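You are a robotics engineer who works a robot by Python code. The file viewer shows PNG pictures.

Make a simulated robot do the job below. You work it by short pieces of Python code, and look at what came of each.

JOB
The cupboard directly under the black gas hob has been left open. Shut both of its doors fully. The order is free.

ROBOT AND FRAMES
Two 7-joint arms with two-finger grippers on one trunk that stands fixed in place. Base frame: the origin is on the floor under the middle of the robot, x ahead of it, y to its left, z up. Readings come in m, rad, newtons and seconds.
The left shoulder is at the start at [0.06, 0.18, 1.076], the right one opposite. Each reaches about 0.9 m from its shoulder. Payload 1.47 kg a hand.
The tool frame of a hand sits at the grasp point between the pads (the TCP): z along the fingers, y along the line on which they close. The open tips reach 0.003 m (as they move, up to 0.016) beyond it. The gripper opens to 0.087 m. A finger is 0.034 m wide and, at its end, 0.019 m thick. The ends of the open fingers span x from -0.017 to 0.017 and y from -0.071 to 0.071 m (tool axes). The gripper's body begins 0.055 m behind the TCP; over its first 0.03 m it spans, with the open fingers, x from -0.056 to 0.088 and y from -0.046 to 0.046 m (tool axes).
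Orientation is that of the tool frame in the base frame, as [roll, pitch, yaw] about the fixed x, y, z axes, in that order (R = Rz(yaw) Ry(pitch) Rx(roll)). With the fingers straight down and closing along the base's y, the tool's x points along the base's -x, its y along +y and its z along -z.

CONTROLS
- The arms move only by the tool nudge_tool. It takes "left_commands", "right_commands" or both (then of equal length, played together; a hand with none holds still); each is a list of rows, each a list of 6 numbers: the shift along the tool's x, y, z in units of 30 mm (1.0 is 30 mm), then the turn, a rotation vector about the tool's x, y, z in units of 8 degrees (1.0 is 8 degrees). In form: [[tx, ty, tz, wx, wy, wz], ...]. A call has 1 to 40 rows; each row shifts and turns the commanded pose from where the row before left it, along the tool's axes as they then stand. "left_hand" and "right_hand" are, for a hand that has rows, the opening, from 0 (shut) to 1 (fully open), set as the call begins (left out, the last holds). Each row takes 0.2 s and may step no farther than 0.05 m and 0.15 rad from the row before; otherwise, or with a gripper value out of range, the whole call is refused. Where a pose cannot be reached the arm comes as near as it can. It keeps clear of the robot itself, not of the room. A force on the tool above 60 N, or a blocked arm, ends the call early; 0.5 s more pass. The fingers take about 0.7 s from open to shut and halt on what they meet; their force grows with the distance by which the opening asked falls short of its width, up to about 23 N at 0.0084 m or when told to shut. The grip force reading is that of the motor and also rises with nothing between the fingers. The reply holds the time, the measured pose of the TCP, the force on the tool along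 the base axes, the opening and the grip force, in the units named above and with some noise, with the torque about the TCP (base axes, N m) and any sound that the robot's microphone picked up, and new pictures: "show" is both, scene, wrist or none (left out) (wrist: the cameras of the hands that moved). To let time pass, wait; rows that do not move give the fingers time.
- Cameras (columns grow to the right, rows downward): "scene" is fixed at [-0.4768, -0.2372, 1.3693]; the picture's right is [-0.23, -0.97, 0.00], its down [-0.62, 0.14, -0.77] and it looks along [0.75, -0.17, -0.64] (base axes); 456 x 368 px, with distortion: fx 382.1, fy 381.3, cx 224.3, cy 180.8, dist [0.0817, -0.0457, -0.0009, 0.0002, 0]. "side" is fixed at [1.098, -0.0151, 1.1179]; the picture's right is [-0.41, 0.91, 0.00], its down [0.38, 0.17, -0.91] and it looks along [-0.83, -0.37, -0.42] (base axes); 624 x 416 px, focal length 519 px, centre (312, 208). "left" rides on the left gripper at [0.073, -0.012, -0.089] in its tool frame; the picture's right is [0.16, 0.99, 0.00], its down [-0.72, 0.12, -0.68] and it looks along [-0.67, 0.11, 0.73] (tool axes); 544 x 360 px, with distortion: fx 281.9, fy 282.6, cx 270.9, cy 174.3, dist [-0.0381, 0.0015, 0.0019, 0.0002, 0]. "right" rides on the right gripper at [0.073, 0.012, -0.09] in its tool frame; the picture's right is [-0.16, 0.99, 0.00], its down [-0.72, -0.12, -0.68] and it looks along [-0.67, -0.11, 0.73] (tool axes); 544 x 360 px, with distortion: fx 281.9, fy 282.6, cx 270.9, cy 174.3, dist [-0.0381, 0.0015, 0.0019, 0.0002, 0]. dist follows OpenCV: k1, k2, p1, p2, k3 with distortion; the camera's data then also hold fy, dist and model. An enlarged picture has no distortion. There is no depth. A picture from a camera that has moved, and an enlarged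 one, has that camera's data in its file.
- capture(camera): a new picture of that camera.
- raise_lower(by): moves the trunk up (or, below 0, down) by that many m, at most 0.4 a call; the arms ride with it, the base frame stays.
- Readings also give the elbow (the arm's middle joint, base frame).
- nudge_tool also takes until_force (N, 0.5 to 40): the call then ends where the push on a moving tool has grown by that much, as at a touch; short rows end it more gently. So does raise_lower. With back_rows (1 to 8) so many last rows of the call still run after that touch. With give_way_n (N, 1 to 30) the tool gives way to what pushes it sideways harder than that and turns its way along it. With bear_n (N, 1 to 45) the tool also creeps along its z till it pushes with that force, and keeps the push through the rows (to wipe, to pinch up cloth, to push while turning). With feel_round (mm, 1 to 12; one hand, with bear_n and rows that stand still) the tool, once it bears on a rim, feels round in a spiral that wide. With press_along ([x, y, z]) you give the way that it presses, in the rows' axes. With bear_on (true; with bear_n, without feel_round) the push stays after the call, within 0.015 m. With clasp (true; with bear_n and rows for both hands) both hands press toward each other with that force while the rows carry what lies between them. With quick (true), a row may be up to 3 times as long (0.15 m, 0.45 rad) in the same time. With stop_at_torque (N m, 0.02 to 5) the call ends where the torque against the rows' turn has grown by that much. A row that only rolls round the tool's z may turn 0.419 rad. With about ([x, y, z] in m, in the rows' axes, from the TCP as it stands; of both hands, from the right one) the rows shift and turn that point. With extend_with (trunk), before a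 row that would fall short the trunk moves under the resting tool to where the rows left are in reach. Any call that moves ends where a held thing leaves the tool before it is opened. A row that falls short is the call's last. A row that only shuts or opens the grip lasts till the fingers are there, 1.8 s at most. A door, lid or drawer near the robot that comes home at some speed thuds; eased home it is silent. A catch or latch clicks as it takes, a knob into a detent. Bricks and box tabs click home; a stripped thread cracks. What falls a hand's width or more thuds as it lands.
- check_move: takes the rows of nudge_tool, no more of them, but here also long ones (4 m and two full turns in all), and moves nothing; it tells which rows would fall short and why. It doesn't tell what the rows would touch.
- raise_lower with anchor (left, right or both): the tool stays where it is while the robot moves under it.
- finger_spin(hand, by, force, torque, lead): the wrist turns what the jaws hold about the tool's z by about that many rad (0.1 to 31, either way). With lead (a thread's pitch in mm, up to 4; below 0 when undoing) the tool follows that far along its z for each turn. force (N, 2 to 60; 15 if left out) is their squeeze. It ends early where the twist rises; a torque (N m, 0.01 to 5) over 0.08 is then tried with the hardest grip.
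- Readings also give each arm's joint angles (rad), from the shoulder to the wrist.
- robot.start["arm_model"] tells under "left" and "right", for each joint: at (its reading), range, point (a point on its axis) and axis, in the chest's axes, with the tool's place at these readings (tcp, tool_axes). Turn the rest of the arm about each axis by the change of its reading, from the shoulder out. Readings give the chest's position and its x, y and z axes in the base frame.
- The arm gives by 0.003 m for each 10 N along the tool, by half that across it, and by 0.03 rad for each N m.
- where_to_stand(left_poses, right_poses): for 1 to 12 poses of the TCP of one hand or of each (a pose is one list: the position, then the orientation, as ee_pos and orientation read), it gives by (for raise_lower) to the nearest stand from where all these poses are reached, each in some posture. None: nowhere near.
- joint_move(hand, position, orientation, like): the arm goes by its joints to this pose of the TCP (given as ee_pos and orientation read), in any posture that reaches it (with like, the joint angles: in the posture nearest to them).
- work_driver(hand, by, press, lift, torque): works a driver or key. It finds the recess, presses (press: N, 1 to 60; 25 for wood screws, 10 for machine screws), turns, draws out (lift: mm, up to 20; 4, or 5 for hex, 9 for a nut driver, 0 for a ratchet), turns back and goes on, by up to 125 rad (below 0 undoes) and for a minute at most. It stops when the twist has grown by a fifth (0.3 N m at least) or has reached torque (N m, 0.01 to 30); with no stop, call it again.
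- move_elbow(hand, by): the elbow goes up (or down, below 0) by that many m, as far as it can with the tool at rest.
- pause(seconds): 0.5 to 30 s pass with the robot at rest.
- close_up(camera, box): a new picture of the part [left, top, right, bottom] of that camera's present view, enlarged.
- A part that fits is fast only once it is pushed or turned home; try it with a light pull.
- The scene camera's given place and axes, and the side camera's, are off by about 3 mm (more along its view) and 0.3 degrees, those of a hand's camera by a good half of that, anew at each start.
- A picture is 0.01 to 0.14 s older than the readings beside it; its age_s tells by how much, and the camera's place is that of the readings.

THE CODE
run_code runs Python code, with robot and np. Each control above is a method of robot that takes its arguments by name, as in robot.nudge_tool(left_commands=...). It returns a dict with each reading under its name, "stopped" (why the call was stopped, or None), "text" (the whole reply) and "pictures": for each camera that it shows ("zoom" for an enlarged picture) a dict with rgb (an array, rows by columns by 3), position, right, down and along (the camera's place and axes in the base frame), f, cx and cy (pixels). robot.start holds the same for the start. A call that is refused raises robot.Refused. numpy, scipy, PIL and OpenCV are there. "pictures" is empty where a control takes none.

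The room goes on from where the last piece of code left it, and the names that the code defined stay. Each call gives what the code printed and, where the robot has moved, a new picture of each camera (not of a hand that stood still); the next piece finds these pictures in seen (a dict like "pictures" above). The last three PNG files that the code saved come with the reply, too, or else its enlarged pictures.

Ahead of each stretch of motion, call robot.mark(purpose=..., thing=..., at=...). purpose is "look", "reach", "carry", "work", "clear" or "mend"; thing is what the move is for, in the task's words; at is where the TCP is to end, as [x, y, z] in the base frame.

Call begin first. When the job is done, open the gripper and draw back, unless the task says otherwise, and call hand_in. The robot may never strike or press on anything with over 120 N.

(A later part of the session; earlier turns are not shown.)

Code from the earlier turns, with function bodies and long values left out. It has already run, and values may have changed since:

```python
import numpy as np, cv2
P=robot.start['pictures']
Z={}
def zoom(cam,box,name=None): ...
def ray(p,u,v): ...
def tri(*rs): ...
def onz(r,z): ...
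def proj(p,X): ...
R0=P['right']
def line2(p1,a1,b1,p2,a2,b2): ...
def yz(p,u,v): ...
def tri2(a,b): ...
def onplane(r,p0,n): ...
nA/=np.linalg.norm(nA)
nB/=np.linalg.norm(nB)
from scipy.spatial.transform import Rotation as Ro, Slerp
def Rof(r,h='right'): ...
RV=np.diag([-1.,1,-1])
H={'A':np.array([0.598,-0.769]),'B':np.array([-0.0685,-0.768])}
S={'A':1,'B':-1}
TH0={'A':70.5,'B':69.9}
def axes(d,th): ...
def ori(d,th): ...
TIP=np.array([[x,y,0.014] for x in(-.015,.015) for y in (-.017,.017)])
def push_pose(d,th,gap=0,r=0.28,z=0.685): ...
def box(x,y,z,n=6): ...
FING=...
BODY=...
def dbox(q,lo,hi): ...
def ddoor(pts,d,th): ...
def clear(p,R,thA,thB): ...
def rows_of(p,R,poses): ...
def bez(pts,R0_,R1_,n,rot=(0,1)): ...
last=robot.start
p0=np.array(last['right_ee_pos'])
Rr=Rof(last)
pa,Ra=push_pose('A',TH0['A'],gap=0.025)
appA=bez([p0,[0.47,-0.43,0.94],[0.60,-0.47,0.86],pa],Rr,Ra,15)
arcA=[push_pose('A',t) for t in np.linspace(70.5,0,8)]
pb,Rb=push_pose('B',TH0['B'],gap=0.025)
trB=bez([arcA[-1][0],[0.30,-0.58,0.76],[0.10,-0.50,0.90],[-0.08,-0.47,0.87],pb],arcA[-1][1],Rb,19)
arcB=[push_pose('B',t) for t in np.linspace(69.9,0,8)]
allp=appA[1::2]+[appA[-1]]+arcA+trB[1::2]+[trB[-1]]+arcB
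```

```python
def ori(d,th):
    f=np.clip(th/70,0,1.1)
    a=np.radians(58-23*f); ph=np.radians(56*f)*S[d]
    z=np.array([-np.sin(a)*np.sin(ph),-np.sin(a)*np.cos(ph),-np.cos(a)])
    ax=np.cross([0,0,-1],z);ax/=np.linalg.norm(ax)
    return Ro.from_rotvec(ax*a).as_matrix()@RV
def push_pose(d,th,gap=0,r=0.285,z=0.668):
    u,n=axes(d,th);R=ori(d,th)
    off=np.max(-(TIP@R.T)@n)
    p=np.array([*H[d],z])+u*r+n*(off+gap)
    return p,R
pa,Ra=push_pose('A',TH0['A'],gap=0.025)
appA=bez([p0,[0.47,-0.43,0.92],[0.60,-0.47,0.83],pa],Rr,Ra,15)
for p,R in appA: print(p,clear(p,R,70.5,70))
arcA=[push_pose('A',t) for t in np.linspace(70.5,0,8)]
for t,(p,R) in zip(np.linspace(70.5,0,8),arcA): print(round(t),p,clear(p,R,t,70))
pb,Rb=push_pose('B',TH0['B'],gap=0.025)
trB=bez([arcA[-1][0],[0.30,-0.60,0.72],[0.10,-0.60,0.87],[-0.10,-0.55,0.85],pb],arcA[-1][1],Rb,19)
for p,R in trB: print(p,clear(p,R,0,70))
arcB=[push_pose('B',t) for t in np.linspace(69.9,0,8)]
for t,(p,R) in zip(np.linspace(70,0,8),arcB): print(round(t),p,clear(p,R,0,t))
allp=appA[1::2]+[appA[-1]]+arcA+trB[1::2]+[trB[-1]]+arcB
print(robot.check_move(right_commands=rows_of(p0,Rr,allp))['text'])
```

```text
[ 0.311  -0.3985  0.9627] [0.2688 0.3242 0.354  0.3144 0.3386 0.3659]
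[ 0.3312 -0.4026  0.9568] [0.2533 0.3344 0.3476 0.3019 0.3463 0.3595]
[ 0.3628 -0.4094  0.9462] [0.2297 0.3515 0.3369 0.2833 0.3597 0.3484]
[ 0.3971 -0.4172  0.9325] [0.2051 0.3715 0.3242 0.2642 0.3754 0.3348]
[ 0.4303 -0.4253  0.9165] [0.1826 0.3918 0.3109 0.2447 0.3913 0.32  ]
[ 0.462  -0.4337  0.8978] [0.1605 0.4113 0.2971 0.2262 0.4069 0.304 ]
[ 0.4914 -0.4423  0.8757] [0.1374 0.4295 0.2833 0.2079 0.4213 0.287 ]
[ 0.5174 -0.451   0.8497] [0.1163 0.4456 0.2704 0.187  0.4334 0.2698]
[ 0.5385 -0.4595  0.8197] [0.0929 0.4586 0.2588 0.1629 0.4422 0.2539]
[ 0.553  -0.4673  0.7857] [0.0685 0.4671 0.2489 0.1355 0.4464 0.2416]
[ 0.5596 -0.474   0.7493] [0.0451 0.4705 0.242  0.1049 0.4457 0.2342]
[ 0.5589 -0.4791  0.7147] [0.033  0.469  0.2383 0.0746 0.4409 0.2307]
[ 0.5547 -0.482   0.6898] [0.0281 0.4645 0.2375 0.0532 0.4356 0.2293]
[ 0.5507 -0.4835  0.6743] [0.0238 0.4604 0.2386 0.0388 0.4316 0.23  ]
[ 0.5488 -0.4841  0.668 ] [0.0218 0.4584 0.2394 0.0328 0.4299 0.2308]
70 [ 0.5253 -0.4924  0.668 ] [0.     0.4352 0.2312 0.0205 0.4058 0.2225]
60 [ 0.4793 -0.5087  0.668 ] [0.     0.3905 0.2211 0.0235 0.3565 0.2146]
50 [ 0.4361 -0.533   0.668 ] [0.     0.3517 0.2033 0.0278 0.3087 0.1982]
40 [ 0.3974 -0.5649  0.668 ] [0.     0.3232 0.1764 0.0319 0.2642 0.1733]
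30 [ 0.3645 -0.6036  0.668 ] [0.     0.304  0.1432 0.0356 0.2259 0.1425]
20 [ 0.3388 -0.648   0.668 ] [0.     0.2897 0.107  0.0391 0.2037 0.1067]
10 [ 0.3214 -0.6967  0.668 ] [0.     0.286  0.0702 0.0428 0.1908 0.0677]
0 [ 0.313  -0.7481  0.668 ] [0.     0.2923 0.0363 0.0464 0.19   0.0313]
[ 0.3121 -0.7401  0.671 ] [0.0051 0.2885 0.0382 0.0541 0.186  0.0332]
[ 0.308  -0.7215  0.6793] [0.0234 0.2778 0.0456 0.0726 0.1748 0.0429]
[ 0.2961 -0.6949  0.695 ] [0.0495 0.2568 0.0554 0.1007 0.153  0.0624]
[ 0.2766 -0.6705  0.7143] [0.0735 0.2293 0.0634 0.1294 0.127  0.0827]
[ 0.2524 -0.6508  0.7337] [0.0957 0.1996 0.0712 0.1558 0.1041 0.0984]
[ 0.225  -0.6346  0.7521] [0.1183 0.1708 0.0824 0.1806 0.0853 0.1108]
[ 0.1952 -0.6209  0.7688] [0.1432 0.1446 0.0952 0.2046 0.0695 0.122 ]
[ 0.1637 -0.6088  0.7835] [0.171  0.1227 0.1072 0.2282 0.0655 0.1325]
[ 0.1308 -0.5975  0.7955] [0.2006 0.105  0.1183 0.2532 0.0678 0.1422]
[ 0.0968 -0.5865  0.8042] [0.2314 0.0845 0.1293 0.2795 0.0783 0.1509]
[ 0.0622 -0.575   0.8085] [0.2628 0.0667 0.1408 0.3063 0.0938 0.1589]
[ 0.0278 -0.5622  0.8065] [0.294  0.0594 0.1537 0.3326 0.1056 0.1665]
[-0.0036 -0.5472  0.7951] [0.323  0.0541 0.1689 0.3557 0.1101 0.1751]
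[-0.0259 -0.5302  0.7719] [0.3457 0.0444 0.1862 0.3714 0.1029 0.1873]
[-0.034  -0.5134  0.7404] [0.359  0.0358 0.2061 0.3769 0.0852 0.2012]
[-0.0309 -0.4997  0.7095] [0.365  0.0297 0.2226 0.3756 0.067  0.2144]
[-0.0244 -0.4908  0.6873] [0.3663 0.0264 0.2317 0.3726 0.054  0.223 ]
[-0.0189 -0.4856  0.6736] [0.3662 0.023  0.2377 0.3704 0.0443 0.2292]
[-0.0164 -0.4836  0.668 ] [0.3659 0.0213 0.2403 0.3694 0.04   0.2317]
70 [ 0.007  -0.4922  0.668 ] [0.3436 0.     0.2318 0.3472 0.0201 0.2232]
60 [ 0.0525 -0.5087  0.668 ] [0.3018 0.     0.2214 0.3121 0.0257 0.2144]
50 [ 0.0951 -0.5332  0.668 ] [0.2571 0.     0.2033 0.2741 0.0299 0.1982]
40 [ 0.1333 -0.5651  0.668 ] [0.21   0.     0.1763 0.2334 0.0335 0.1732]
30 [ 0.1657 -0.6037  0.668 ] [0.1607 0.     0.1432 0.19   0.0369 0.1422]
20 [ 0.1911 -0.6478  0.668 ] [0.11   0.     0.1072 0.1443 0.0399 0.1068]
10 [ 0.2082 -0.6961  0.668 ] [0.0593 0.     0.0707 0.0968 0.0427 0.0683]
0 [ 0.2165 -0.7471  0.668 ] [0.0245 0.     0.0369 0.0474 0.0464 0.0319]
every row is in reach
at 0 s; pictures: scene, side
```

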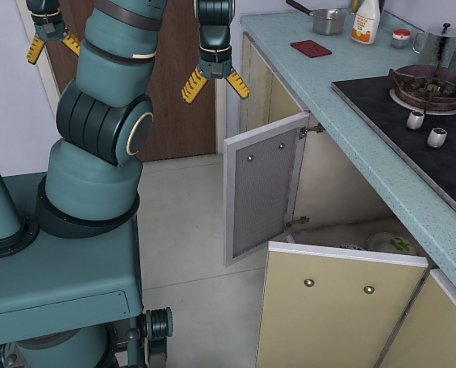

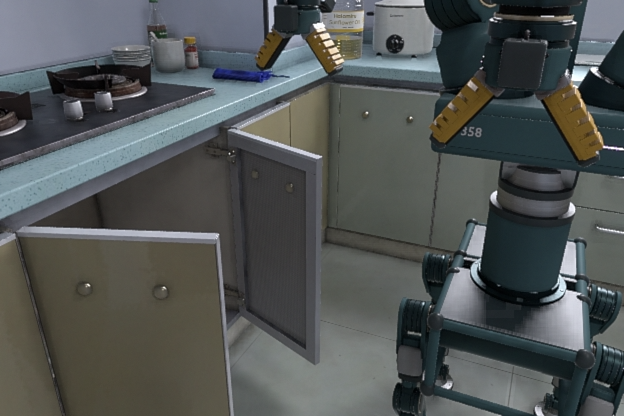

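```python
robot.mark(purpose='reach',thing='far door of the cupboard under the hob',at=[float(x) for x in pa])
last=robot.nudge_tool(right_commands=rows_of(p0,Rr,appA),right_hand=0.0)
print(last['text']); print(pa)
```

```text
clock: 3.4
left_ee_pos: [0.5944, -0.0353, 0.965]
left_orientation: [3.141, -0.001, -3.14]
left_force: [-0.4, -0.1, -0.2]
left_torque: [0.0, -0.02, -0.01]
left_grip_width: 0.0869
left_gripper_force: 0.0
left_joint angles: [-0.478, 0.895, -0.115, 1.414, -0.278, 0.995, 0.571]
left_elbow: [0.3377, 0.1183, 1.3082]
right_ee_pos: [0.5453, -0.4823, 0.6662]
right_orientation: [-2.779, -0.496, 3.048]
right_force: [0.0, 0.5, 1.1]
right_torque: [-0.01, 0.02, 0.04]
right_grip_width: 0.0
right_gripper_force: 17.1
right_joint angles: [0.431, 1.428, -0.176, 0.782, -0.686, 1.241, -0.045]
right_elbow: [0.3891, -0.336, 1.0361]
right joints allow a turn about the tool's z of: [3.316, -2.967]
trunk travel left (down, up): [-0.075, 0.155]
chest position: [0.0302, 0.0001, 1.075]
chest axes: [[1.0, 0.0, -0.0001], [0.0, 1.0, 0.0001], [0.0001, -0.0001, 1.0]]
[ 0.5488 -0.4841  0.668 ]
at 3 s; pictures: scene, right, side
```

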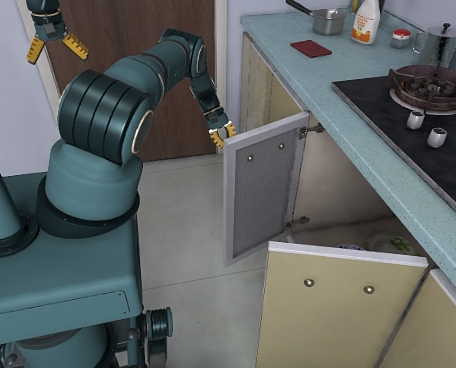

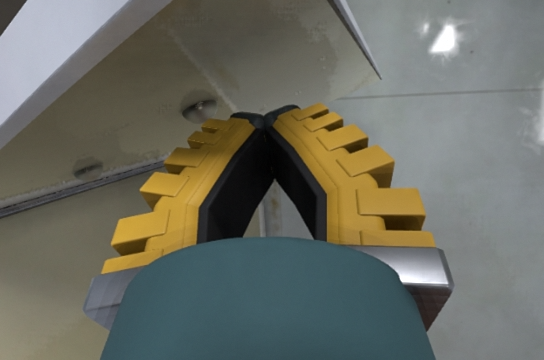

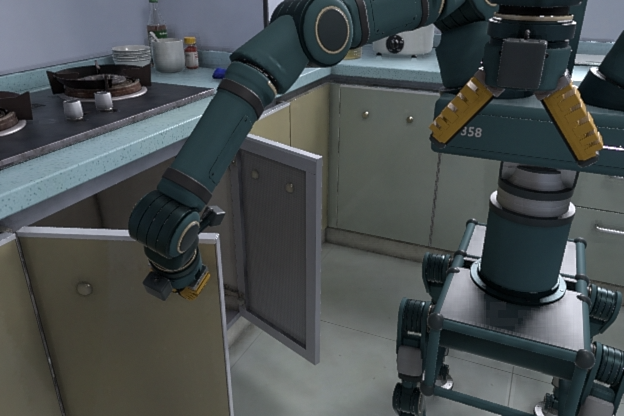

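```python
def cur(): return np.array(last['right_ee_pos']),Rof(last)
def arc_poses(d,th_end=4.0):
    poses=[push_pose(d,TH0[d],gap=g) for g in (0.016,0.007,-0.0)]
    n=22
    v=np.minimum(1,np.minimum(0.45+np.arange(n)*0.15,0.3+(n-1-np.arange(n))*0.12));s=np.cumsum(v)/v.sum()
    ths=TH0[d]+(th_end-TH0[d])*s
    return poses+[push_pose(d,t) for t in ths],ths
poses,ths=arc_poses('A');print(ths)
robot.mark(purpose='work',thing='far door of the cupboard under the hob',at=[float(x) for x in push_pose('A',0)[0]])
last=robot.nudge_tool(right_commands=rows_of(*cur(),poses))
print(last['text']);print(poses[-1][0])
```

```text
[68.8648 66.6844 63.959  60.6885 57.0546 53.4208 49.7869 46.153  42.5191
 38.8852 35.2514 31.6175 27.9836 24.3497 20.7158 17.082  13.8115 10.977
  8.5787  6.6164  5.0902  4.    ]
clock: 8.9
left_ee_pos: [0.5944, -0.0351, 0.9648]
left_orientation: [3.141, -0.001, -3.14]
left_force: [0.3, 0.3, 0.0]
left_torque: [0.02, -0.02, 0.02]
left_grip_width: 0.0869
left_gripper_force: 0.0
left_joint angles: [-0.478, 0.895, -0.115, 1.412, -0.278, 0.995, 0.571]
left_elbow: [0.3335, 0.1166, 1.3095]
right_ee_pos: [0.3172, -0.7285, 0.6703]
right_orientation: [-2.152, -0.048, 3.119]
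right_force: [0.3, -0.5, -0.3]
right_torque: [0.01, 0.01, 0.02]
right_grip_width: 0.0
right_gripper_force: 17.2
right_joint angles: [0.513, 1.344, -0.838, 1.525, -2.346, 0.499, 1.873]
right_elbow: [0.3595, -0.39, 1.0627]
right joints allow a turn about the tool's z of: [2.443, -5.76]
trunk travel left (down, up): [-0.075, 0.155]
chest position: [0.0303, 0.0004, 1.0749]
chest axes: [[1.0, 0.0, -0.0002], [0.0, 1.0, -0.0002], [0.0002, 0.0002, 1.0]]
heard: click
[ 0.3152 -0.7275  0.668 ]
at 9 s; pictures: scene, right, side
```

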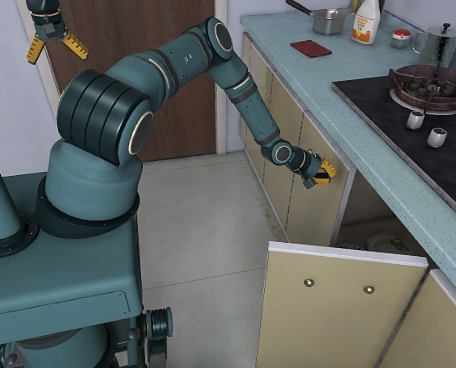

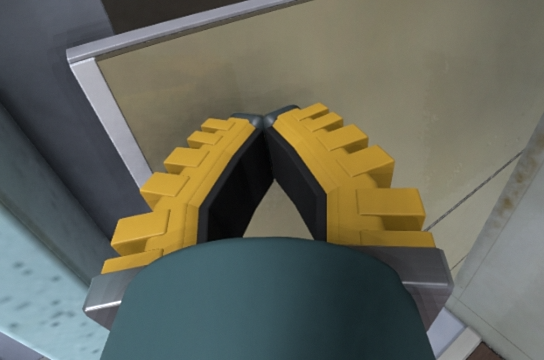

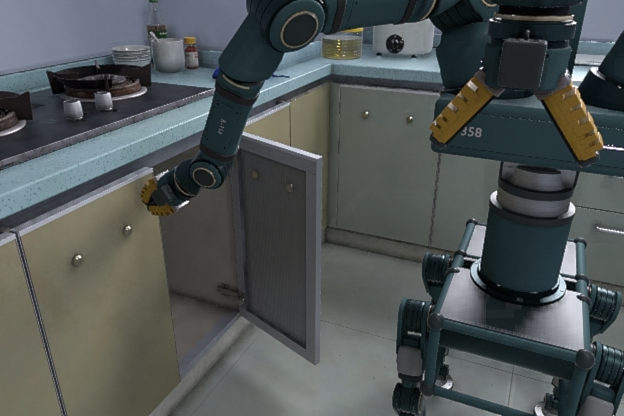

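```python
zoom('side',[0,150,180,270],'d1')
zoom('scene',[290,100,400,260],'s1')
zoom('right',[30,10,180,110],'r1')
```

```text
d1 {'position': array([ 1.098 , -0.0151,  1.1179]), 'right': array([-0.4084,  0.9128,  0.    ]), 'down': array([ 0.3839,  0.1718, -0.9073]), 'along': array([-0.8281, -0.3705, -0.4206]), 'f': 1799.7, 'cx': 1081.6, 'cy': 201.1, 'age_s': 0.075, 'rgb': (416, 624, 3)}
s1 {'position': array([-0.4768, -0.2372,  1.3693]), 'right': array([-0.2262, -0.9741,  0.    ]), 'down': array([-0.6203,  0.144 , -0.7711]), 'along': array([ 0.7511, -0.1744, -0.6368]), 'f': 893.1, 'cx': -50.8, 'cy': 187.8, 'age_s': 0.087, 'rgb': (373, 456, 3)}
r1 {'position': array([ 0.2484, -0.6458,  0.7137]), 'right': array([ 0.1293,  0.5399, -0.8317]), 'down': array([0.7574, 0.4876, 0.4343]), 'along': array([ 0.64  , -0.6861, -0.3458]), 'f': 938.1, 'cx': 844.4, 'cy': 573.5, 'age_s': 0.039, 'rgb': (358, 544, 3)}
at 9 s; pictures: d1.png, s1.png, r1.png
```

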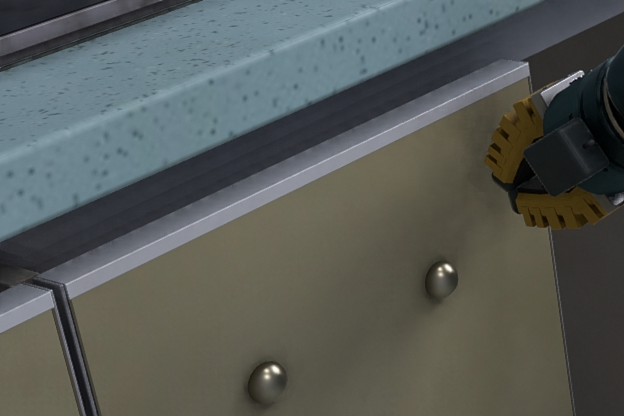

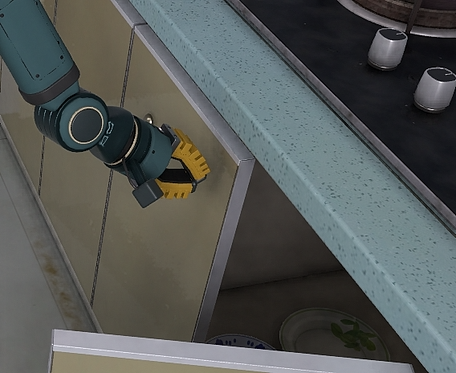

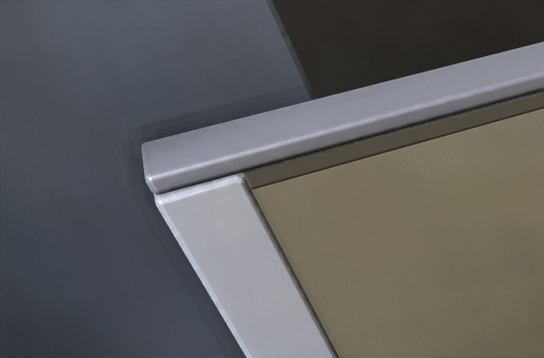

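```python
print(tri(ray(Z['d1'],528,63),ray(Z['s1'],240,161),ray(Z['r1'],148,178)))
for nm,uv in [('free',(528,63)),('hinge',(64,284)),('nbr',(52,290))]: print('side',nm,onz(ray(Z['d1'],*uv),0.7175))
for nm,uv in [('free',(240,161)),('hinge',(135,26))]: print('scene',nm,onz(ray(Z['s1'],*uv),0.7175))
print('side rear nbr',onz(ray(Z['dB'],157,114),0.7175),'scene rear nbr',onz(ray(Z['sB'],412,165),0.7175),'scene fwd nbr',onz(ray(Z['sA'],329,73),0.7175))
```

```text
(array([ 0.2676, -0.7667,  0.7191]), [0.002, 0.0047, 0.0033])
side free [ 0.263  -0.7731  0.7175]
side hinge [ 0.5962 -0.776   0.7175]
side nbr [ 0.6029 -0.7758  0.7175]
scene free [ 0.2625 -0.7639  0.7175]
scene hinge [ 0.5937 -0.7658  0.7175]
side rear nbr [-0.089  -0.7705  0.7175] scene rear nbr [-0.0879 -0.7605  0.7175] scene fwd nbr [ 0.6006 -0.7666  0.7175]
at 9 s; pictures: none, as the robot has not moved
```

```python
p,R=cur()
trB=bez([p,[0.29,-0.60,0.73],[0.10,-0.60,0.87],[-0.10,-0.55,0.85],pb],R,Rb,19)
print(np.min([clear(q,Q,0,70) for q,Q in trB],axis=0))
rows=rows_of(p,R,trB)
chk=robot.check_move(right_commands=rows+rows_of(pb,Rb,arcB))['text'];print(chk)
if 'every row is in reach' in chk:
    robot.mark(purpose='reach',thing='near door of the cupboard under the hob',at=[float(x) for x in pb])
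    last=robot.nudge_tool(right_commands=rows)
    print(last['text']);print(pb)
```

```text
[0.0237 0.0213 0.0492 0.0702 0.04   0.0457]
right hand would fall short: row 9, 10, 11, 12, 13, 14, 15, 16, 17, 18, 19, 20, 21, 22, 23, 24, 25, 26, 27 (row 9: joint 1, 5 at its end (1 is at the shoulder); short by 0.025 m and 0.035 rad; another posture of the arm reaches the last pose; with extend_with the robot looks for a place from which the rows are in reach)
at 9 s; pictures: scene, side
```

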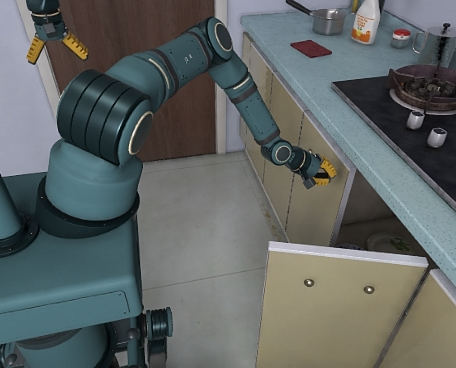

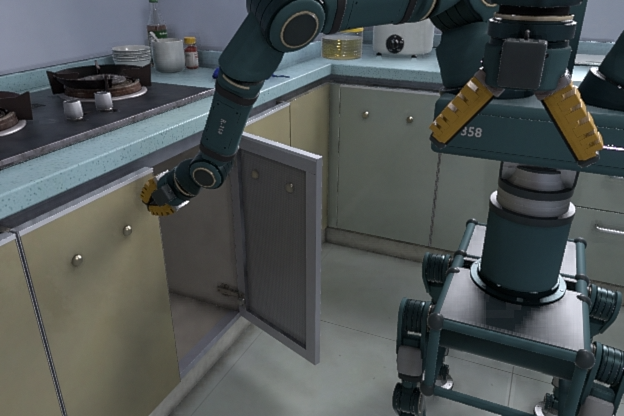

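```python
AM=robot.start['arm_model']['right']
q0=np.array(AM['at']);PT=np.array(AM['point']);AX=np.array(AM['axis']);AX/=np.linalg.norm(AX,axis=1)[:,None];LIM=np.array(AM['range'])
CH=np.array([0.0302,0.0002,1.075])
def fk(q,full=False):
    R=np.eye(3);t=np.zeros(3);pts=[];axs=[]
    for i in range(7):
        pts.append(R@PT[i]+t+CH);axs.append(R@AX[i])
        Ri=Ro.from_rotvec(AX[i]*(q[i]-q0[i])).as_matrix()
        t=R@(PT[i]-Ri@PT[i])+t;R=R@Ri
    p=R@np.array(AM['tcp'])+t+CH;Q=R@np.array(AM['tool_axes']).T
    return (p,Q,np.array(pts),np.array(axs)) if full else (p,Q)
qn=np.array(last['right_joint angles']);print(fk(qn),cur())
def ik(q,p,R,it=30):
    q=q.copy()
    for _ in range(it):
        c,Q,pts,axs=fk(q,True)
        e=np.r_[p-c,0.3*Ro.from_matrix(R@Q.T).as_rotvec()]
        if np.linalg.norm(e)<1e-4:break
        J=np.vstack([np.cross(axs,c-pts).T,0.3*axs.T])
        q=np.clip(q+J.T@np.linalg.solve(J@J.T+1e-4*np.eye(6),e),LIM[:,0],LIM[:,1])
    return q,np.linalg.norm(e)
def track(q,poses,show=True):
    for p_,R_ in poses:
        q,e=ik(q,p_,R_)
        if show: print(p_,q.round(2),round(e,4),fk(q,True)[2][3].round(2))
    return q
track(qn,trB+arcB)
def tilt(a,ph):
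    a=np.radians(a);ph=np.radians(ph)
    z=np.array([-np.sin(a)*np.sin(ph),-np.sin(a)*np.cos(ph),-np.cos(a)])
    ax=np.cross([0,0,-1],z);ax/=np.linalg.norm(ax)
    return Ro.from_rotvec(ax*a).as_matrix()@RV
for rot in [(0,0.5),(0,0.7),(0.3,1),(0.5,1)]:
    tr=bez([p,[0.29,-0.60,0.73],[0.10,-0.60,0.87],[-0.10,-0.55,0.85],pb],R,Rb,19,rot)
    print(rot,robot.check_move(right_commands=rows_of(p,R,tr+arcB))['text'])
```

```text
(array([ 0.3187, -0.7282,  0.6697]), array([[-0.9986, -0.0277, -0.0453],
       [ 0.0226,  0.5507, -0.8344],
       [ 0.0481, -0.8343, -0.5493]])) (array([ 0.3172, -0.7285,  0.6703]), array([[-0.9986, -0.0277, -0.0452],
       [ 0.0226,  0.5498, -0.835 ],
       [ 0.048 , -0.8348, -0.5484]]))
[ 0.3154 -0.7211  0.6739] [ 0.51  1.32 -0.82  1.57 -2.39  0.52  1.9 ] 0.0 [ 0.36 -0.39  1.07]
[ 0.3092 -0.7042  0.6836] [ 0.5   1.26 -0.79  1.67 -2.48  0.57  1.95] 0.0 [ 0.36 -0.39  1.09]
[ 0.2946 -0.6808  0.7008] [ 0.5   1.16 -0.74  1.81 -2.61  0.64  2.03] 0.0001 [ 0.35 -0.4   1.12]
[ 0.2731 -0.6597  0.7207] [ 0.52  1.06 -0.71  1.96 -2.74  0.71  2.09] 0.0 [ 0.34 -0.41  1.16]
[ 0.2478 -0.6426  0.7401] [ 0.59  0.94 -0.66  2.08 -2.86  0.78  2.1 ] 0.0018 [ 0.31 -0.42  1.19]
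[ 0.2198 -0.6285  0.7581] [ 0.88  0.75 -0.36  2.19 -2.86  0.87  1.87] 0.0201 [ 0.22 -0.47  1.23]
[ 0.1898 -0.6164  0.7743] [ 1.33  0.64  0.06  2.29 -2.86  0.91  1.61] 0.0366 [ 0.12 -0.5   1.25]
[ 0.1583 -0.6054  0.7882] [ 1.92  0.68  0.62  2.36 -2.86  0.9   1.27] 0.0367 [-0.01 -0.5   1.24]
[ 0.1255 -0.595   0.7994] [ 2.25  0.79  0.95  2.41 -2.86  0.84  1.  ] 0.0284 [-0.09 -0.48  1.22]
[ 0.0918 -0.5845  0.8072] [ 2.25  0.74  0.97  2.46 -2.86  0.72  1.06] 0.0914 [-0.08 -0.48  1.24]
[ 0.0576 -0.5734  0.8104] [ 2.25  0.76  1.1   2.57 -2.86  0.61  0.97] 0.2232 [-0.08 -0.48  1.24]
[ 0.024  -0.5608  0.807 ] [ 2.25  0.88  1.24  2.57 -2.86  0.55  0.77] 0.3347 [-0.09 -0.49  1.2 ]
[-0.0062 -0.5459  0.7943] [ 2.25  0.99  1.25  2.57 -2.86  0.48  0.6 ] 0.3931 [-0.11 -0.49  1.16]
[-0.027  -0.5291  0.7704] [ 2.25  1.09  1.14  2.57 -2.86  0.4   0.4 ] 0.4212 [-0.12 -0.49  1.13]
[-0.0341 -0.5128  0.7392] [ 2.25  1.17  1.    2.57 -2.86  0.25  0.13] 0.4644 [-0.13 -0.49  1.09]
[-0.0308 -0.4994  0.7088] [ 2.25  1.33  0.95  2.57 -0.93  0.28 -2.36] 0.5823 [-0.14 -0.48  1.03]
[-0.0243 -0.4907  0.687 ] [ 2.25  1.2   0.8   2.52 -0.03  0.04 -3.  ] 0.5075 [-0.14 -0.49  1.08]
[-0.0189 -0.4856  0.6735] [ 2.25  1.25  0.78  2.49 -0.04  0.01 -3.  ] 0.4861 [-0.14 -0.48  1.06]
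[-0.0164 -0.4836  0.668 ] [ 2.25  1.27  0.77  2.47 -0.13 -0.01 -2.9 ] 0.4757 [-0.14 -0.48  1.05]
[ 0.007  -0.4922  0.668 ] [ 2.25  0.96  0.29  2.21 -1.09 -0.64 -1.14] 0.0119 [-0.13 -0.48  1.16]
[ 0.0525 -0.5087  0.668 ] [ 2.16  0.98  0.31  2.25 -0.83 -0.77 -1.34] 0.0 [-0.11 -0.5   1.14]
[ 0.0951 -0.5332  0.668 ] [ 2.03  1.    0.33  2.25 -0.6  -0.9  -1.47] 0.0001 [-0.07 -0.52  1.13]
[ 0.1333 -0.5651  0.668 ] [ 1.91  1.02  0.36  2.21 -0.4  -1.   -1.56] 0.0001 [-0.04 -0.53  1.12]
[ 0.1657 -0.6037  0.668 ] [ 1.79  1.03  0.38  2.12 -0.2  -1.06 -1.65] 0.0001 [ 0.   -0.54  1.11]
[ 0.1911 -0.6478  0.668 ] [ 1.68  1.05  0.38  2.   -0.02 -1.08 -1.73] 0.0001 [ 0.04 -0.54  1.1 ]
[ 0.2082 -0.6961  0.668 ] [ 1.58  1.07  0.36  1.84  0.15 -1.07 -1.84] 0.0001 [ 0.07 -0.54  1.1 ]
[ 0.2165 -0.7471  0.668 ] [ 1.49  1.1   0.32  1.65  0.32 -1.04 -1.98] 0.0001 [ 0.1  -0.54  1.08]
(0, 0.5) right hand would fall short: row 8, 9, 10, 11, 12, 13, 14, 15, 16, 17, 18, 19, 20, 21, 22, 23, 24, 25, 26, 27 (row 8: joint 1, 5 at its end (1 is at the shoulder); short by 0.015 m and 0.035 rad; another posture of the arm reaches the last pose; with extend_with the robot looks for a place from which the rows are in reach)
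(0, 0.7) right hand would fall short: row 9, 10, 11, 12, 13, 14, 15, 16, 17, 18, 19, 20, 21, 22, 23, 24, 25, 26, 27 (row 9: joint 1, 5 at its end (1 is at the shoulder); short by 0.037 m and 0.07 rad; another posture of the arm reaches the last pose; with extend_with the robot looks for a place from which the rows are in reach)
(0.3, 1) right hand would fall short: row 9, 10, 11, 12, 13, 14, 15, 16, 17, 18, 19, 20, 21, 22, 23, 24, 25, 26, 27 (row 9: joint 1, 5 at its end (1 is at the shoulder); short by 0.025 m and 0.052 rad; another posture of the arm reaches the last pose; with extend_with the robot looks for a place from which the rows are in reach)
(0.5, 1) right hand would fall short: row 10, 11, 12, 13, 14, 15, 16, 17, 18, 19, 20, 21, 22, 23, 24, 25, 26 (row 10: joint 5 at its end (1 is at the shoulder); short by 0.034 m and 0.07 rad; another posture of the arm reaches the last pose; with extend_with the robot looks for a place from which the rows are in reach)
at 9 s; pictures: scene, side
```

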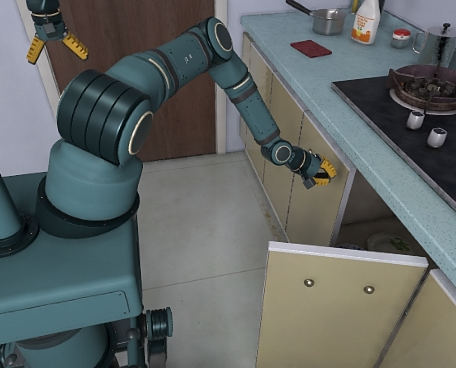

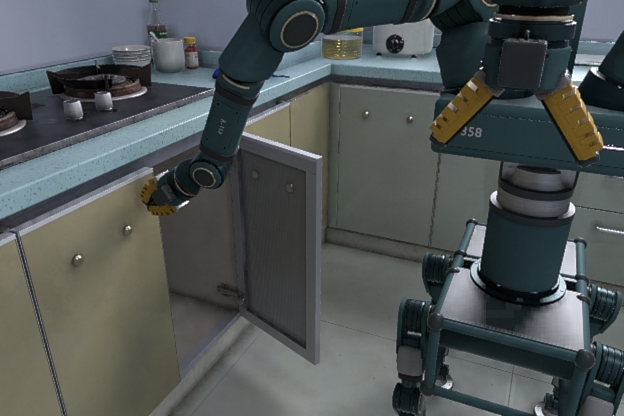

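```python
from scipy.optimize import least_squares
def solve(qg,p_,R_,w=0.01):
    def f(q):
        c,Q=fk(q);return np.r_[c-p_,0.3*Ro.from_matrix(R_@Q.T).as_rotvec(),w*(q-qg)]
    return least_squares(f,np.clip(qg,LIM[:,0]+.01,LIM[:,1]-.01),bounds=(LIM[:,0],LIM[:,1])).x
cands={}
for q3 in (-0.8,-0.4,0.0):
    qB=solve(np.array([1.5,1.1,q3,2.2,-0.8,-1.0,-1.0]),pb,Rb,0.003)
    print('qB',qB.round(2),fk(qB,True)[2][3])
    n=22
    base=bez([p,[0.29,-0.60,0.73],[0.10,-0.60,0.87],[-0.10,-0.55,0.85],pb],R,Rb,n)
    for name,(e5,e6) in {'lin':(0.8,0.8),'fast5':(0.5,0.9)}.items():
        q=qn.copy();poses=[];qs=[]
        L=np.cumsum([np.linalg.norm(b[0]-a[0]) for a,b in zip([(p,R)]+base[:-1],base)]);L/=L[-1]
        for s,(pp,_) in zip(L,base):
            sm=lambda e:min(1,s/e)
            qg=qn+(qB-qn)*np.array([s,s,s,s,sm(e5),sm(e6),sm(0.9)])
            f=lambda x:np.r_[fk(np.r_[x,qg[4:]])[0]-pp,0.01*(x[2]-qg[2])]
            x=least_squares(f,q[:4]).x;q=np.r_[x,qg[4:]]
            poses.append(fk(q));qs.append(q)
        poses[-1]=(pb,Rb)
        rows=rows_of(p,R,poses);ra=np.array(rows)
        cands[(q3,name)]=(poses,qs)
        print(q3,name,'clear',np.min([clear(a,b,0,70) for a,b in poses],axis=0),'maxturn',np.radians(8)*np.linalg.norm(ra[:,3:],axis=1).max().round(3),'q4max',max(a[3] for a in qs).round(2))
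        print(robot.check_move(right_commands=rows+rows_of(pb,Rb,arcB))['text'])
```

```text
qB [ 1.55  1.07 -0.56  2.2  -1.08 -1.29 -0.74] [ 0.0486 -0.5445  1.0989]
-0.8 lin clear [0.0222 0.0213 0.0474 0.0663 0.04   0.0435] maxturn 0.15037756835183141 q4max 2.34
every row is in reach
-0.8 fast5 clear [0.0221 0.0213 0.0478 0.0663 0.04   0.0435] maxturn 0.15275121613454373 q4max 2.37
right hand would fall short: row 12, 13, 14, 15, 16, 17, 18, 19, 20, 21, 22, 23, 24, 25, 26, 27, 28, 29, 30 (row 12: joint 1, 5 at its end (1 is at the shoulder); short by 0.015 m and 0.035 rad; another posture of the arm reaches the last pose; with extend_with the robot looks for a place from which the rows are in reach)
qB [ 1.67  1.01 -0.43  2.2  -1.12 -1.18 -0.8 ] [ 0.0134 -0.5399  1.1182]
-0.4 lin clear [0.0222 0.0213 0.0474 0.0664 0.04   0.0435] maxturn 0.14241886696273728 q4max 2.34
every row is in reach
-0.4 fast5 clear [0.0221 0.0213 0.0478 0.0663 0.04   0.0435] maxturn 0.14800392056911915 q4max 2.36
right hand would fall short: row 12, 13, 14, 15, 16, 17, 18, 19, 20, 21, 22, 23, 24, 25, 26, 27, 28, 29, 30 (row 12: joint 1, 5 at its end (1 is at the shoulder); short by 0.008 m and 0.017 rad; another posture of the arm reaches the last pose; with extend_with the robot looks for a place from which the rows are in reach)
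qB [ 1.81  0.97 -0.27  2.2  -1.15 -1.06 -0.87] [-0.0247 -0.5304  1.1347]
0.0 lin clear [0.0222 0.0213 0.0475 0.0664 0.04   0.0435] maxturn 0.140045219180025 q4max 2.33
every row is in reach
0.0 fast5 clear [0.0221 0.0213 0.0478 0.0664 0.04   0.0436] maxturn 0.14437363572497094 q4max 2.35
right hand would fall short: row 13, 14, 15, 16, 17, 18, 19, 20, 21, 22, 23, 24, 25, 26, 27, 28, 29, 30 (row 13: joint 1, 5 at its end (1 is at the shoulder); short by 0.031 m and 0.087 rad; another posture of the arm reaches the last pose; with extend_with the robot looks for a place from which the rows are in reach)
at 9 s; pictures: scene, side
```

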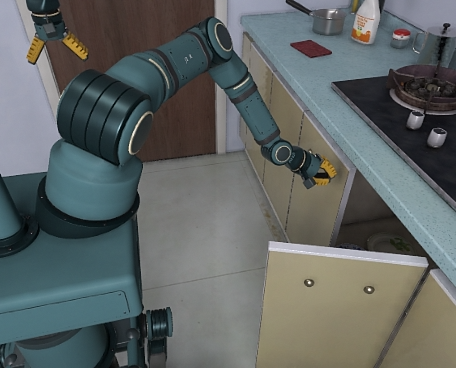

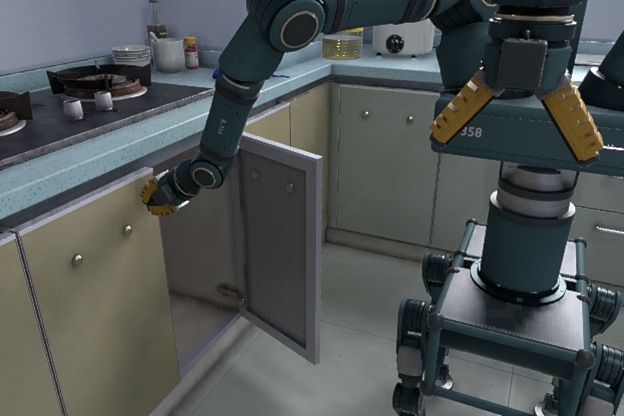

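```python
def make(q3,e5,e6,n=22,e7=0.9):
    qB=solve(np.array([1.5,1.1,q3,2.2,-0.8,-1.0,-1.0]),pb,Rb,0.003)
    base=bez([p,[0.29,-0.60,0.73],[0.10,-0.60,0.87],[-0.10,-0.55,0.85],pb],R,Rb,n)
    q=qn.copy();poses=[];qs=[]
    L=np.cumsum([np.linalg.norm(b[0]-a[0]) for a,b in zip([(p,R)]+base[:-1],base)]);L/=L[-1]
    for s,(pp,_) in zip(L,base):
        sm=lambda e:min(1,s/e)
        qg=qn+(qB-qn)*np.array([s,s,s,s,sm(e5),sm(e6),sm(e7)])
        f=lambda x:np.r_[fk(np.r_[x,qg[4:]])[0]-pp,0.01*(x[2]-qg[2])]
        x=least_squares(f,q[:4]).x;q=np.r_[x,qg[4:]]
        poses.append(fk(q));qs.append(q)
    poses[-1]=(pb,Rb)
    return poses,qs
for key in [(-0.4,0.8,0.8),(0.0,0.8,0.8),(0.0,0.9,0.8),(-0.4,0.9,0.75),(0.0,0.9,0.9)]:
    poses,qs=make(*key)
    res=[]
    for dv in [(0,0,0),(.04,0,0),(-.04,0,0),(0,.04,0),(0,-.04,0)]:
        D=Ro.from_rotvec(dv).as_matrix()
        pp=[(a,D@b) for a,b in poses[:-1]]+[poses[-1]]
        res.append('every row' in robot.check_move(right_commands=rows_of(p,R,pp+arcB))['text'])
    ra=np.array(rows_of(p,R,poses))
    print(key,res,'maxturn',(np.radians(8)*np.linalg.norm(ra[:,3:],axis=1).max()).round(3),'total turn',(8*np.linalg.norm(ra[:,3:],axis=1).sum()).round(0))
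poses,qs=make(0.0,0.9,0.8)
track(qn,poses+arcB)
for a,b in poses: print(a,b[:,2].round(2),b[:,0].round(2))
```

```text
(-0.4, 0.8, 0.8) [True, True, True, True, True] maxturn 0.142 total turn 114.0
(0.0, 0.8, 0.8) [True, True, True, True, True] maxturn 0.14 total turn 107.0
(0.0, 0.9, 0.8) [True, True, True, True, True] maxturn 0.14 total turn 101.0
(-0.4, 0.9, 0.75) [True, True, True, True, True] maxturn 0.147 total turn 115.0
(0.0, 0.9, 0.9) [True, True, True, True, True] maxturn 0.132 total turn 91.0
[ 0.3157 -0.7223  0.6733] [ 0.5   1.33 -0.85  1.55 -2.33  0.47  1.85] 0.0 [ 0.36 -0.39  1.07]
[ 0.3108 -0.7078  0.6814] [ 0.46  1.29 -0.86  1.61 -2.32  0.39  1.81] 0.0 [ 0.37 -0.38  1.08]
[ 0.2995 -0.6873  0.6955] [ 0.42  1.22 -0.88  1.69 -2.33  0.26  1.77] 0.0 [ 0.37 -0.37  1.11]
[ 0.2829 -0.6681  0.7122] [ 0.42  1.11 -0.86  1.77 -2.39  0.15  1.74] 0.0 [ 0.36 -0.38  1.15]
[ 0.263  -0.6522  0.7288] [ 0.47  0.97 -0.81  1.84 -2.47  0.07  1.71] 0.0001 [ 0.33 -0.4   1.19]
[ 0.2409 -0.6388  0.7448] [ 0.57  0.83 -0.71  1.91 -2.55  0.01  1.66] 0.0001 [ 0.29 -0.42  1.23]
[ 0.217  -0.6273  0.7597] [ 0.74  0.69 -0.57  1.97 -2.62 -0.04  1.6 ] 0.0001 [ 0.24 -0.44  1.26]
[ 0.1918 -0.6171  0.7733] [ 0.97  0.57 -0.37  2.02 -2.67 -0.07  1.51] 0.0 [ 0.18 -0.46  1.28]
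[ 0.1654 -0.6078  0.7853] [ 1.27  0.49 -0.11  2.07 -2.69 -0.1   1.41] 0.0 [ 0.12 -0.47  1.29]
[ 0.1382 -0.5989  0.7955] [ 1.64  0.46  0.2   2.11 -2.67 -0.11  1.27] 0.0 [ 0.05 -0.47  1.3 ]
[ 0.1101 -0.5902  0.8035] [ 2.    0.48  0.51  2.16 -2.64 -0.11  1.11] 0.0 [-0.01 -0.46  1.3 ]
[ 0.0815 -0.5813  0.8087] [ 2.25  0.53  0.73  2.2  -2.49 -0.11  0.84] 0.0278 [-0.05 -0.45  1.3 ]
[ 0.0527 -0.5717  0.8103] [ 2.25  0.6   1.05  2.39 -2.16 -0.06  0.3 ] 0.2734 [-0.05 -0.46  1.28]
[ 0.0245 -0.561   0.8072] [ 2.25  0.84  1.46  2.57 -2.4   0.02  0.27] 0.5197 [-0.08 -0.48  1.22]
[-0.0014 -0.5487  0.7973] [ 2.25  0.95  1.33  2.57 -2.86  0.09  0.59] 0.502 [-0.1  -0.49  1.18]
[-0.0215 -0.5348  0.7795] [ 2.25  1.09  1.18  2.57 -2.86  0.13  0.36] 0.5011 [-0.12 -0.49  1.13]
[-0.0323 -0.5206  0.755 ] [ 2.25  1.17  1.03  2.57 -2.86  0.1   0.08] 0.5203 [-0.13 -0.49  1.09]
[-0.0338 -0.5075  0.7277] [ 2.25  1.11  0.87  2.57 -2.62 -0.1  -0.46] 0.5541 [-0.13 -0.49  1.11]
[-0.0291 -0.4967  0.7022] [ 2.25  0.85  0.18  2.25 -1.17 -0.72 -1.05] 0.0001 [-0.12 -0.47  1.2 ]
[-0.0231 -0.4895  0.6839] [ 2.24  0.9   0.18  2.22 -1.18 -0.72 -1.05] 0.0 [-0.13 -0.48  1.18]
[-0.0185 -0.4853  0.6726] [ 2.23  0.94  0.18  2.2  -1.19 -0.72 -1.05] 0.0 [-0.13 -0.48  1.16]
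[-0.0164 -0.4836  0.668 ] [ 2.23  0.95  0.18  2.2  -1.19 -0.71 -1.05] 0.0 [-0.13 -0.48  1.16]
[ 0.007  -0.4922  0.668 ] [ 2.18  0.95  0.2   2.21 -1.1  -0.7  -1.09] 0.0 [-0.12 -0.49  1.16]
[ 0.0525 -0.5087  0.668 ] [ 2.09  0.97  0.24  2.25 -0.84 -0.82 -1.28] 0.0 [-0.09 -0.51  1.14]
[ 0.0951 -0.5332  0.668 ] [ 1.98  0.99  0.27  2.25 -0.61 -0.93 -1.41] 0.0001 [-0.06 -0.52  1.13]
[ 0.1333 -0.5651  0.668 ] [ 1.86  1.    0.3   2.21 -0.4  -1.02 -1.51] 0.0001 [-0.02 -0.53  1.12]
[ 0.1657 -0.6037  0.668 ] [ 1.74  1.02  0.32  2.12 -0.21 -1.07 -1.59] 0.0001 [ 0.02 -0.54  1.11]
[ 0.1911 -0.6478  0.668 ] [ 1.63  1.03  0.32  2.   -0.02 -1.08 -1.68] 0.0001 [ 0.05 -0.54  1.11]
[ 0.2082 -0.6961  0.668 ] [ 1.54  1.05  0.3   1.84  0.15 -1.07 -1.79] 0.0001 [ 0.08 -0.54  1.1 ]
[ 0.2165 -0.7471  0.668 ] [ 1.45  1.09  0.26  1.65  0.33 -1.03 -1.93] 0.0001 [ 0.11 -0.54  1.09]
[ 0.3157 -0.7223  0.6733] [-0.07 -0.82 -0.57] [-1.    0.03  0.07]
[ 0.3108 -0.7078  0.6814] [-0.1  -0.77 -0.63] [-0.99  0.05  0.11]
[ 0.2995 -0.6873  0.6955] [-0.15 -0.69 -0.71] [-0.99  0.06  0.15]
[ 0.2829 -0.6681  0.7122] [-0.17 -0.58 -0.79] [-0.98  0.07  0.17]
[ 0.263  -0.6522  0.7288] [-0.17 -0.47 -0.87] [-0.99  0.07  0.16]
[ 0.2409 -0.6388  0.7448] [-0.13 -0.36 -0.92] [-0.99  0.06  0.12]
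[ 0.217  -0.6273  0.7597] [-0.07 -0.26 -0.96] [-1.    0.06  0.06]
[ 0.1918 -0.6171  0.7733] [ 0.01 -0.19 -0.98] [-1.    0.06 -0.02]
[ 0.1654 -0.6078  0.7853] [ 0.09 -0.14 -0.99] [-0.99  0.07 -0.1 ]
[ 0.1382 -0.5989  0.7955] [ 0.18 -0.11 -0.98] [-0.98  0.07 -0.19]
[ 0.1101 -0.5902  0.8035] [ 0.26 -0.12 -0.96] [-0.96  0.08 -0.27]
[ 0.0815 -0.5813  0.8087] [ 0.33 -0.15 -0.93] [-0.93  0.08 -0.35]
[ 0.0527 -0.5717  0.8103] [ 0.39 -0.19 -0.9 ] [-0.91  0.08 -0.41]
[ 0.0245 -0.561   0.8072] [ 0.42 -0.25 -0.87] [-0.89  0.07 -0.45]
[-0.0014 -0.5487  0.7973] [ 0.45 -0.31 -0.84] [-0.87  0.06 -0.48]
[-0.0215 -0.5348  0.7795] [ 0.46 -0.37 -0.81] [-0.86  0.03 -0.51]
[-0.0323 -0.5206  0.755 ] [ 0.45 -0.39 -0.8 ] [-0.88 -0.01 -0.48]
[-0.0338 -0.5075  0.7277] [ 0.43 -0.39 -0.82] [-0.9  -0.07 -0.43]
[-0.0291 -0.4967  0.7022] [ 0.44 -0.36 -0.82] [-0.9  -0.09 -0.44]
[-0.0231 -0.4895  0.6839] [ 0.46 -0.34 -0.82] [-0.89 -0.09 -0.46]
[-0.0185 -0.4853  0.6726] [ 0.47 -0.33 -0.82] [-0.88 -0.08 -0.47]
[-0.0164 -0.4836  0.668 ] [ 0.48 -0.32 -0.82] [-0.88 -0.08 -0.48]
at 9 s; pictures: scene, side
```

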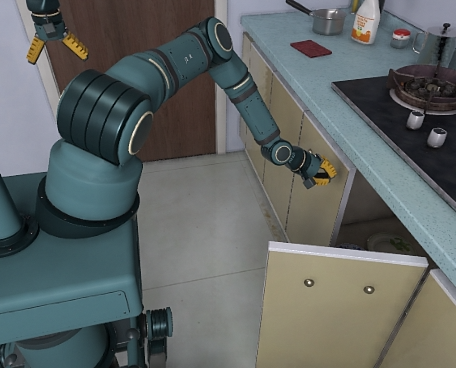

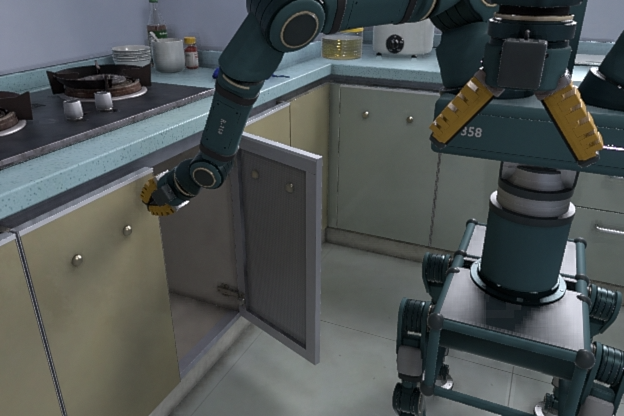

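```python
def track2(q,poses,show=False):
    out=[]
    for p_,R_ in poses:
        qq=solve(q,p_,R_,0.004);c,Q=fk(qq)
        out.append(np.r_[qq,np.linalg.norm(c-p_),np.abs(qq-q).max()]);q=qq
    return np.array(out)
for key in [(-0.4,0.8,0.8),(-0.8,0.8,0.8),(0.0,0.8,0.8),(-0.4,0.9,0.75),(-0.8,0.9,0.9),(-0.8,1.0,0.9)]:
    poses,qs=make(*key,n=24)
    o=track2(qn,poses)
    print(key,'q1max %.2f q5min %.2f err %.4f step %.2f'%(o[:,0].max(),o[:,4].min(),o[:,7].max(),o[:,8].max()),o[-1,:7].round(2), robot.check_move(right_commands=rows_of(p,R,poses+arcB))['text'][:40])
```

```text
(-0.4, 0.8, 0.8) q1max 2.25 q5min -2.53 err 0.0004 step 0.67 [ 2.17  0.94  0.11  2.2  -1.19 -0.77 -1.02] every row is in reach
(-0.8, 0.8, 0.8) q1max 2.25 q5min -2.50 err 0.0003 step 0.62 [ 2.15  0.94  0.09  2.2  -1.19 -0.78 -1.01] every row is in reach
(0.0, 0.8, 0.8) q1max 2.25 q5min -2.58 err 0.0006 step 0.64 [ 2.18  0.95  0.13  2.2  -1.19 -0.75 -1.03] every row is in reach
(-0.4, 0.9, 0.75) q1max 2.25 q5min -2.55 err 0.0001 step 0.39 [ 2.16  0.94  0.1   2.2  -1.19 -0.77 -1.02] every row is in reach
(-0.8, 0.9, 0.9) q1max 2.25 q5min -2.56 err 0.0003 step 0.70 [ 2.2   0.95  0.14  2.2  -1.19 -0.74 -1.04] every row is in reach
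(-0.8, 1.0, 0.9) q1max 2.25 q5min -2.58 err 0.0001 step 0.38 [ 2.19  0.95  0.14  2.2  -1.19 -0.74 -1.03] every row is in reach
at 9 s; pictures: scene, side
```

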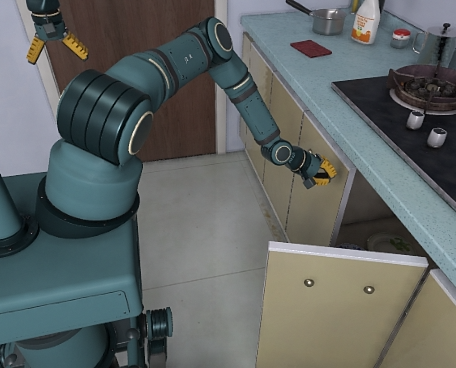

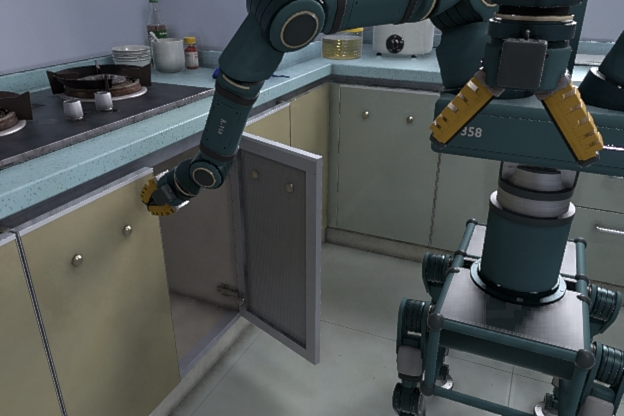

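```python
poses,qs=make(-0.4,0.9,0.75,n=24)
print(np.min([clear(a,b,0,70) for a,b in poses],axis=0))
rows=rows_of(p,R,poses)
robot.mark(purpose='reach',thing='near door of the cupboard under the hob',at=[float(x) for x in pb])
last=robot.nudge_tool(right_commands=rows)
print(last['text']);print(pb,Ro.from_matrix(Rb).as_euler('xyz'))
```

```text
[0.0216 0.0213 0.0472 0.0659 0.04   0.0431]
clock: 14.1
left_ee_pos: [0.5942, -0.0352, 0.965]
left_orientation: [3.141, -0.001, -3.14]
left_force: [0.3, -0.4, -1.1]
left_torque: [-0.01, -0.02, 0.01]
left_grip_width: 0.0869
left_gripper_force: 0.0
left_joint angles: [-0.478, 0.895, -0.115, 1.414, -0.278, 0.995, 0.571]
left_elbow: [0.3353, 0.1176, 1.3102]
right_ee_pos: [-0.0168, -0.4837, 0.6678]
right_orientation: [-2.76, 0.495, -3.044]
right_force: [-0.4, -0.7, 0.3]
right_torque: [-0.01, 0.0, 0.0]
right_grip_width: 0.0
right_gripper_force: 16.7
right_joint angles: [1.923, 0.956, -0.15, 2.196, -1.154, -0.97, -0.929]
right_elbow: [-0.0563, -0.52, 1.1438]
right joints allow a turn about the tool's z of: [4.014, -2.793]
trunk travel left (down, up): [-0.075, 0.155]
chest position: [0.03, 0.0002, 1.0751]
chest axes: [[1.0, 0.0, 0.0001], [0.0, 1.0, 0.0], [-0.0001, 0.0, 1.0]]
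[-0.0164 -0.4836  0.668 ] [-2.7673  0.4955 -3.0459]
at 14 s; pictures: scene, right, side
```

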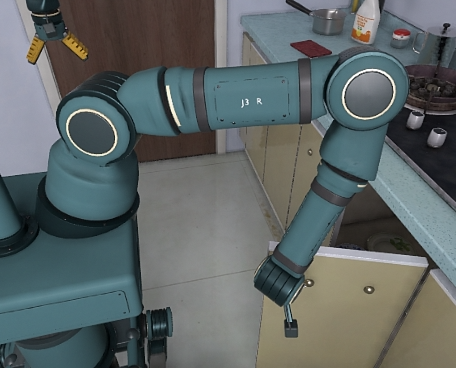

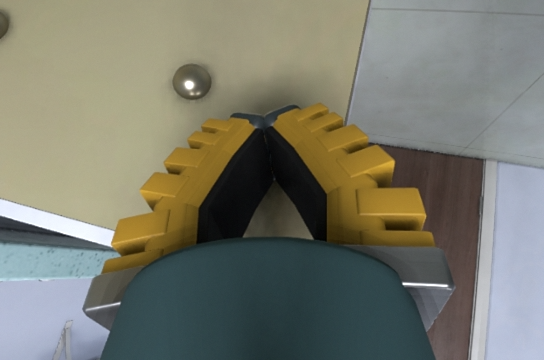

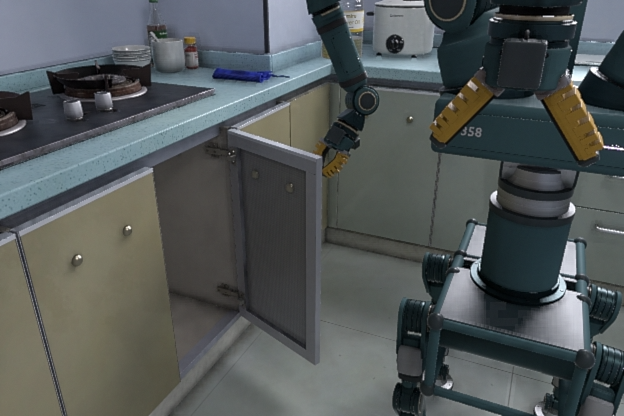

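```python
poses,ths=arc_poses('B')
rows=rows_of(*cur(),poses)
chk=robot.check_move(right_commands=rows)['text'];print(chk)
if 'every row is in reach' in chk:
    robot.mark(purpose='work',thing='near door of the cupboard under the hob',at=[float(x) for x in poses[-1][0]])
    last=robot.nudge_tool(right_commands=rows)
    print(last['text']);print(poses[-1][0])
```

```text
every row is in reach
clock: 19.6
left_ee_pos: [0.5943, -0.0352, 0.9649]
left_orientation: [3.141, -0.001, -3.14]
left_force: [0.2, -0.9, 0.3]
left_torque: [-0.03, 0.01, 0.0]
left_grip_width: 0.0869
left_gripper_force: 0.2
left_joint angles: [-0.478, 0.899, -0.115, 1.415, -0.278, 0.99, 0.571]
left_elbow: [0.3363, 0.1176, 1.3113]
right_ee_pos: [0.2157, -0.7261, 0.6678]
right_orientation: [-2.157, 0.047, -3.116]
right_force: [0.5, 0.2, 0.0]
right_torque: [0.0, -0.03, 0.04]
right_grip_width: 0.0
right_gripper_force: 17.5
right_joint angles: [1.262, 1.058, -0.005, 1.719, 0.302, -0.981, -1.639]
right_elbow: [0.1598, -0.5305, 1.1077]
right joints allow a turn about the tool's z of: [6.283, -3.491]
trunk travel left (down, up): [-0.075, 0.155]
chest position: [0.0294, 0.0008, 1.0776]
chest axes: [[1.0, 0.0, -0.0001], [0.0, 1.0, 0.0001], [0.0001, -0.0001, 1.0]]
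heard: click
[ 0.2143 -0.7265  0.668 ]
at 20 s; pictures: scene, right, side
```

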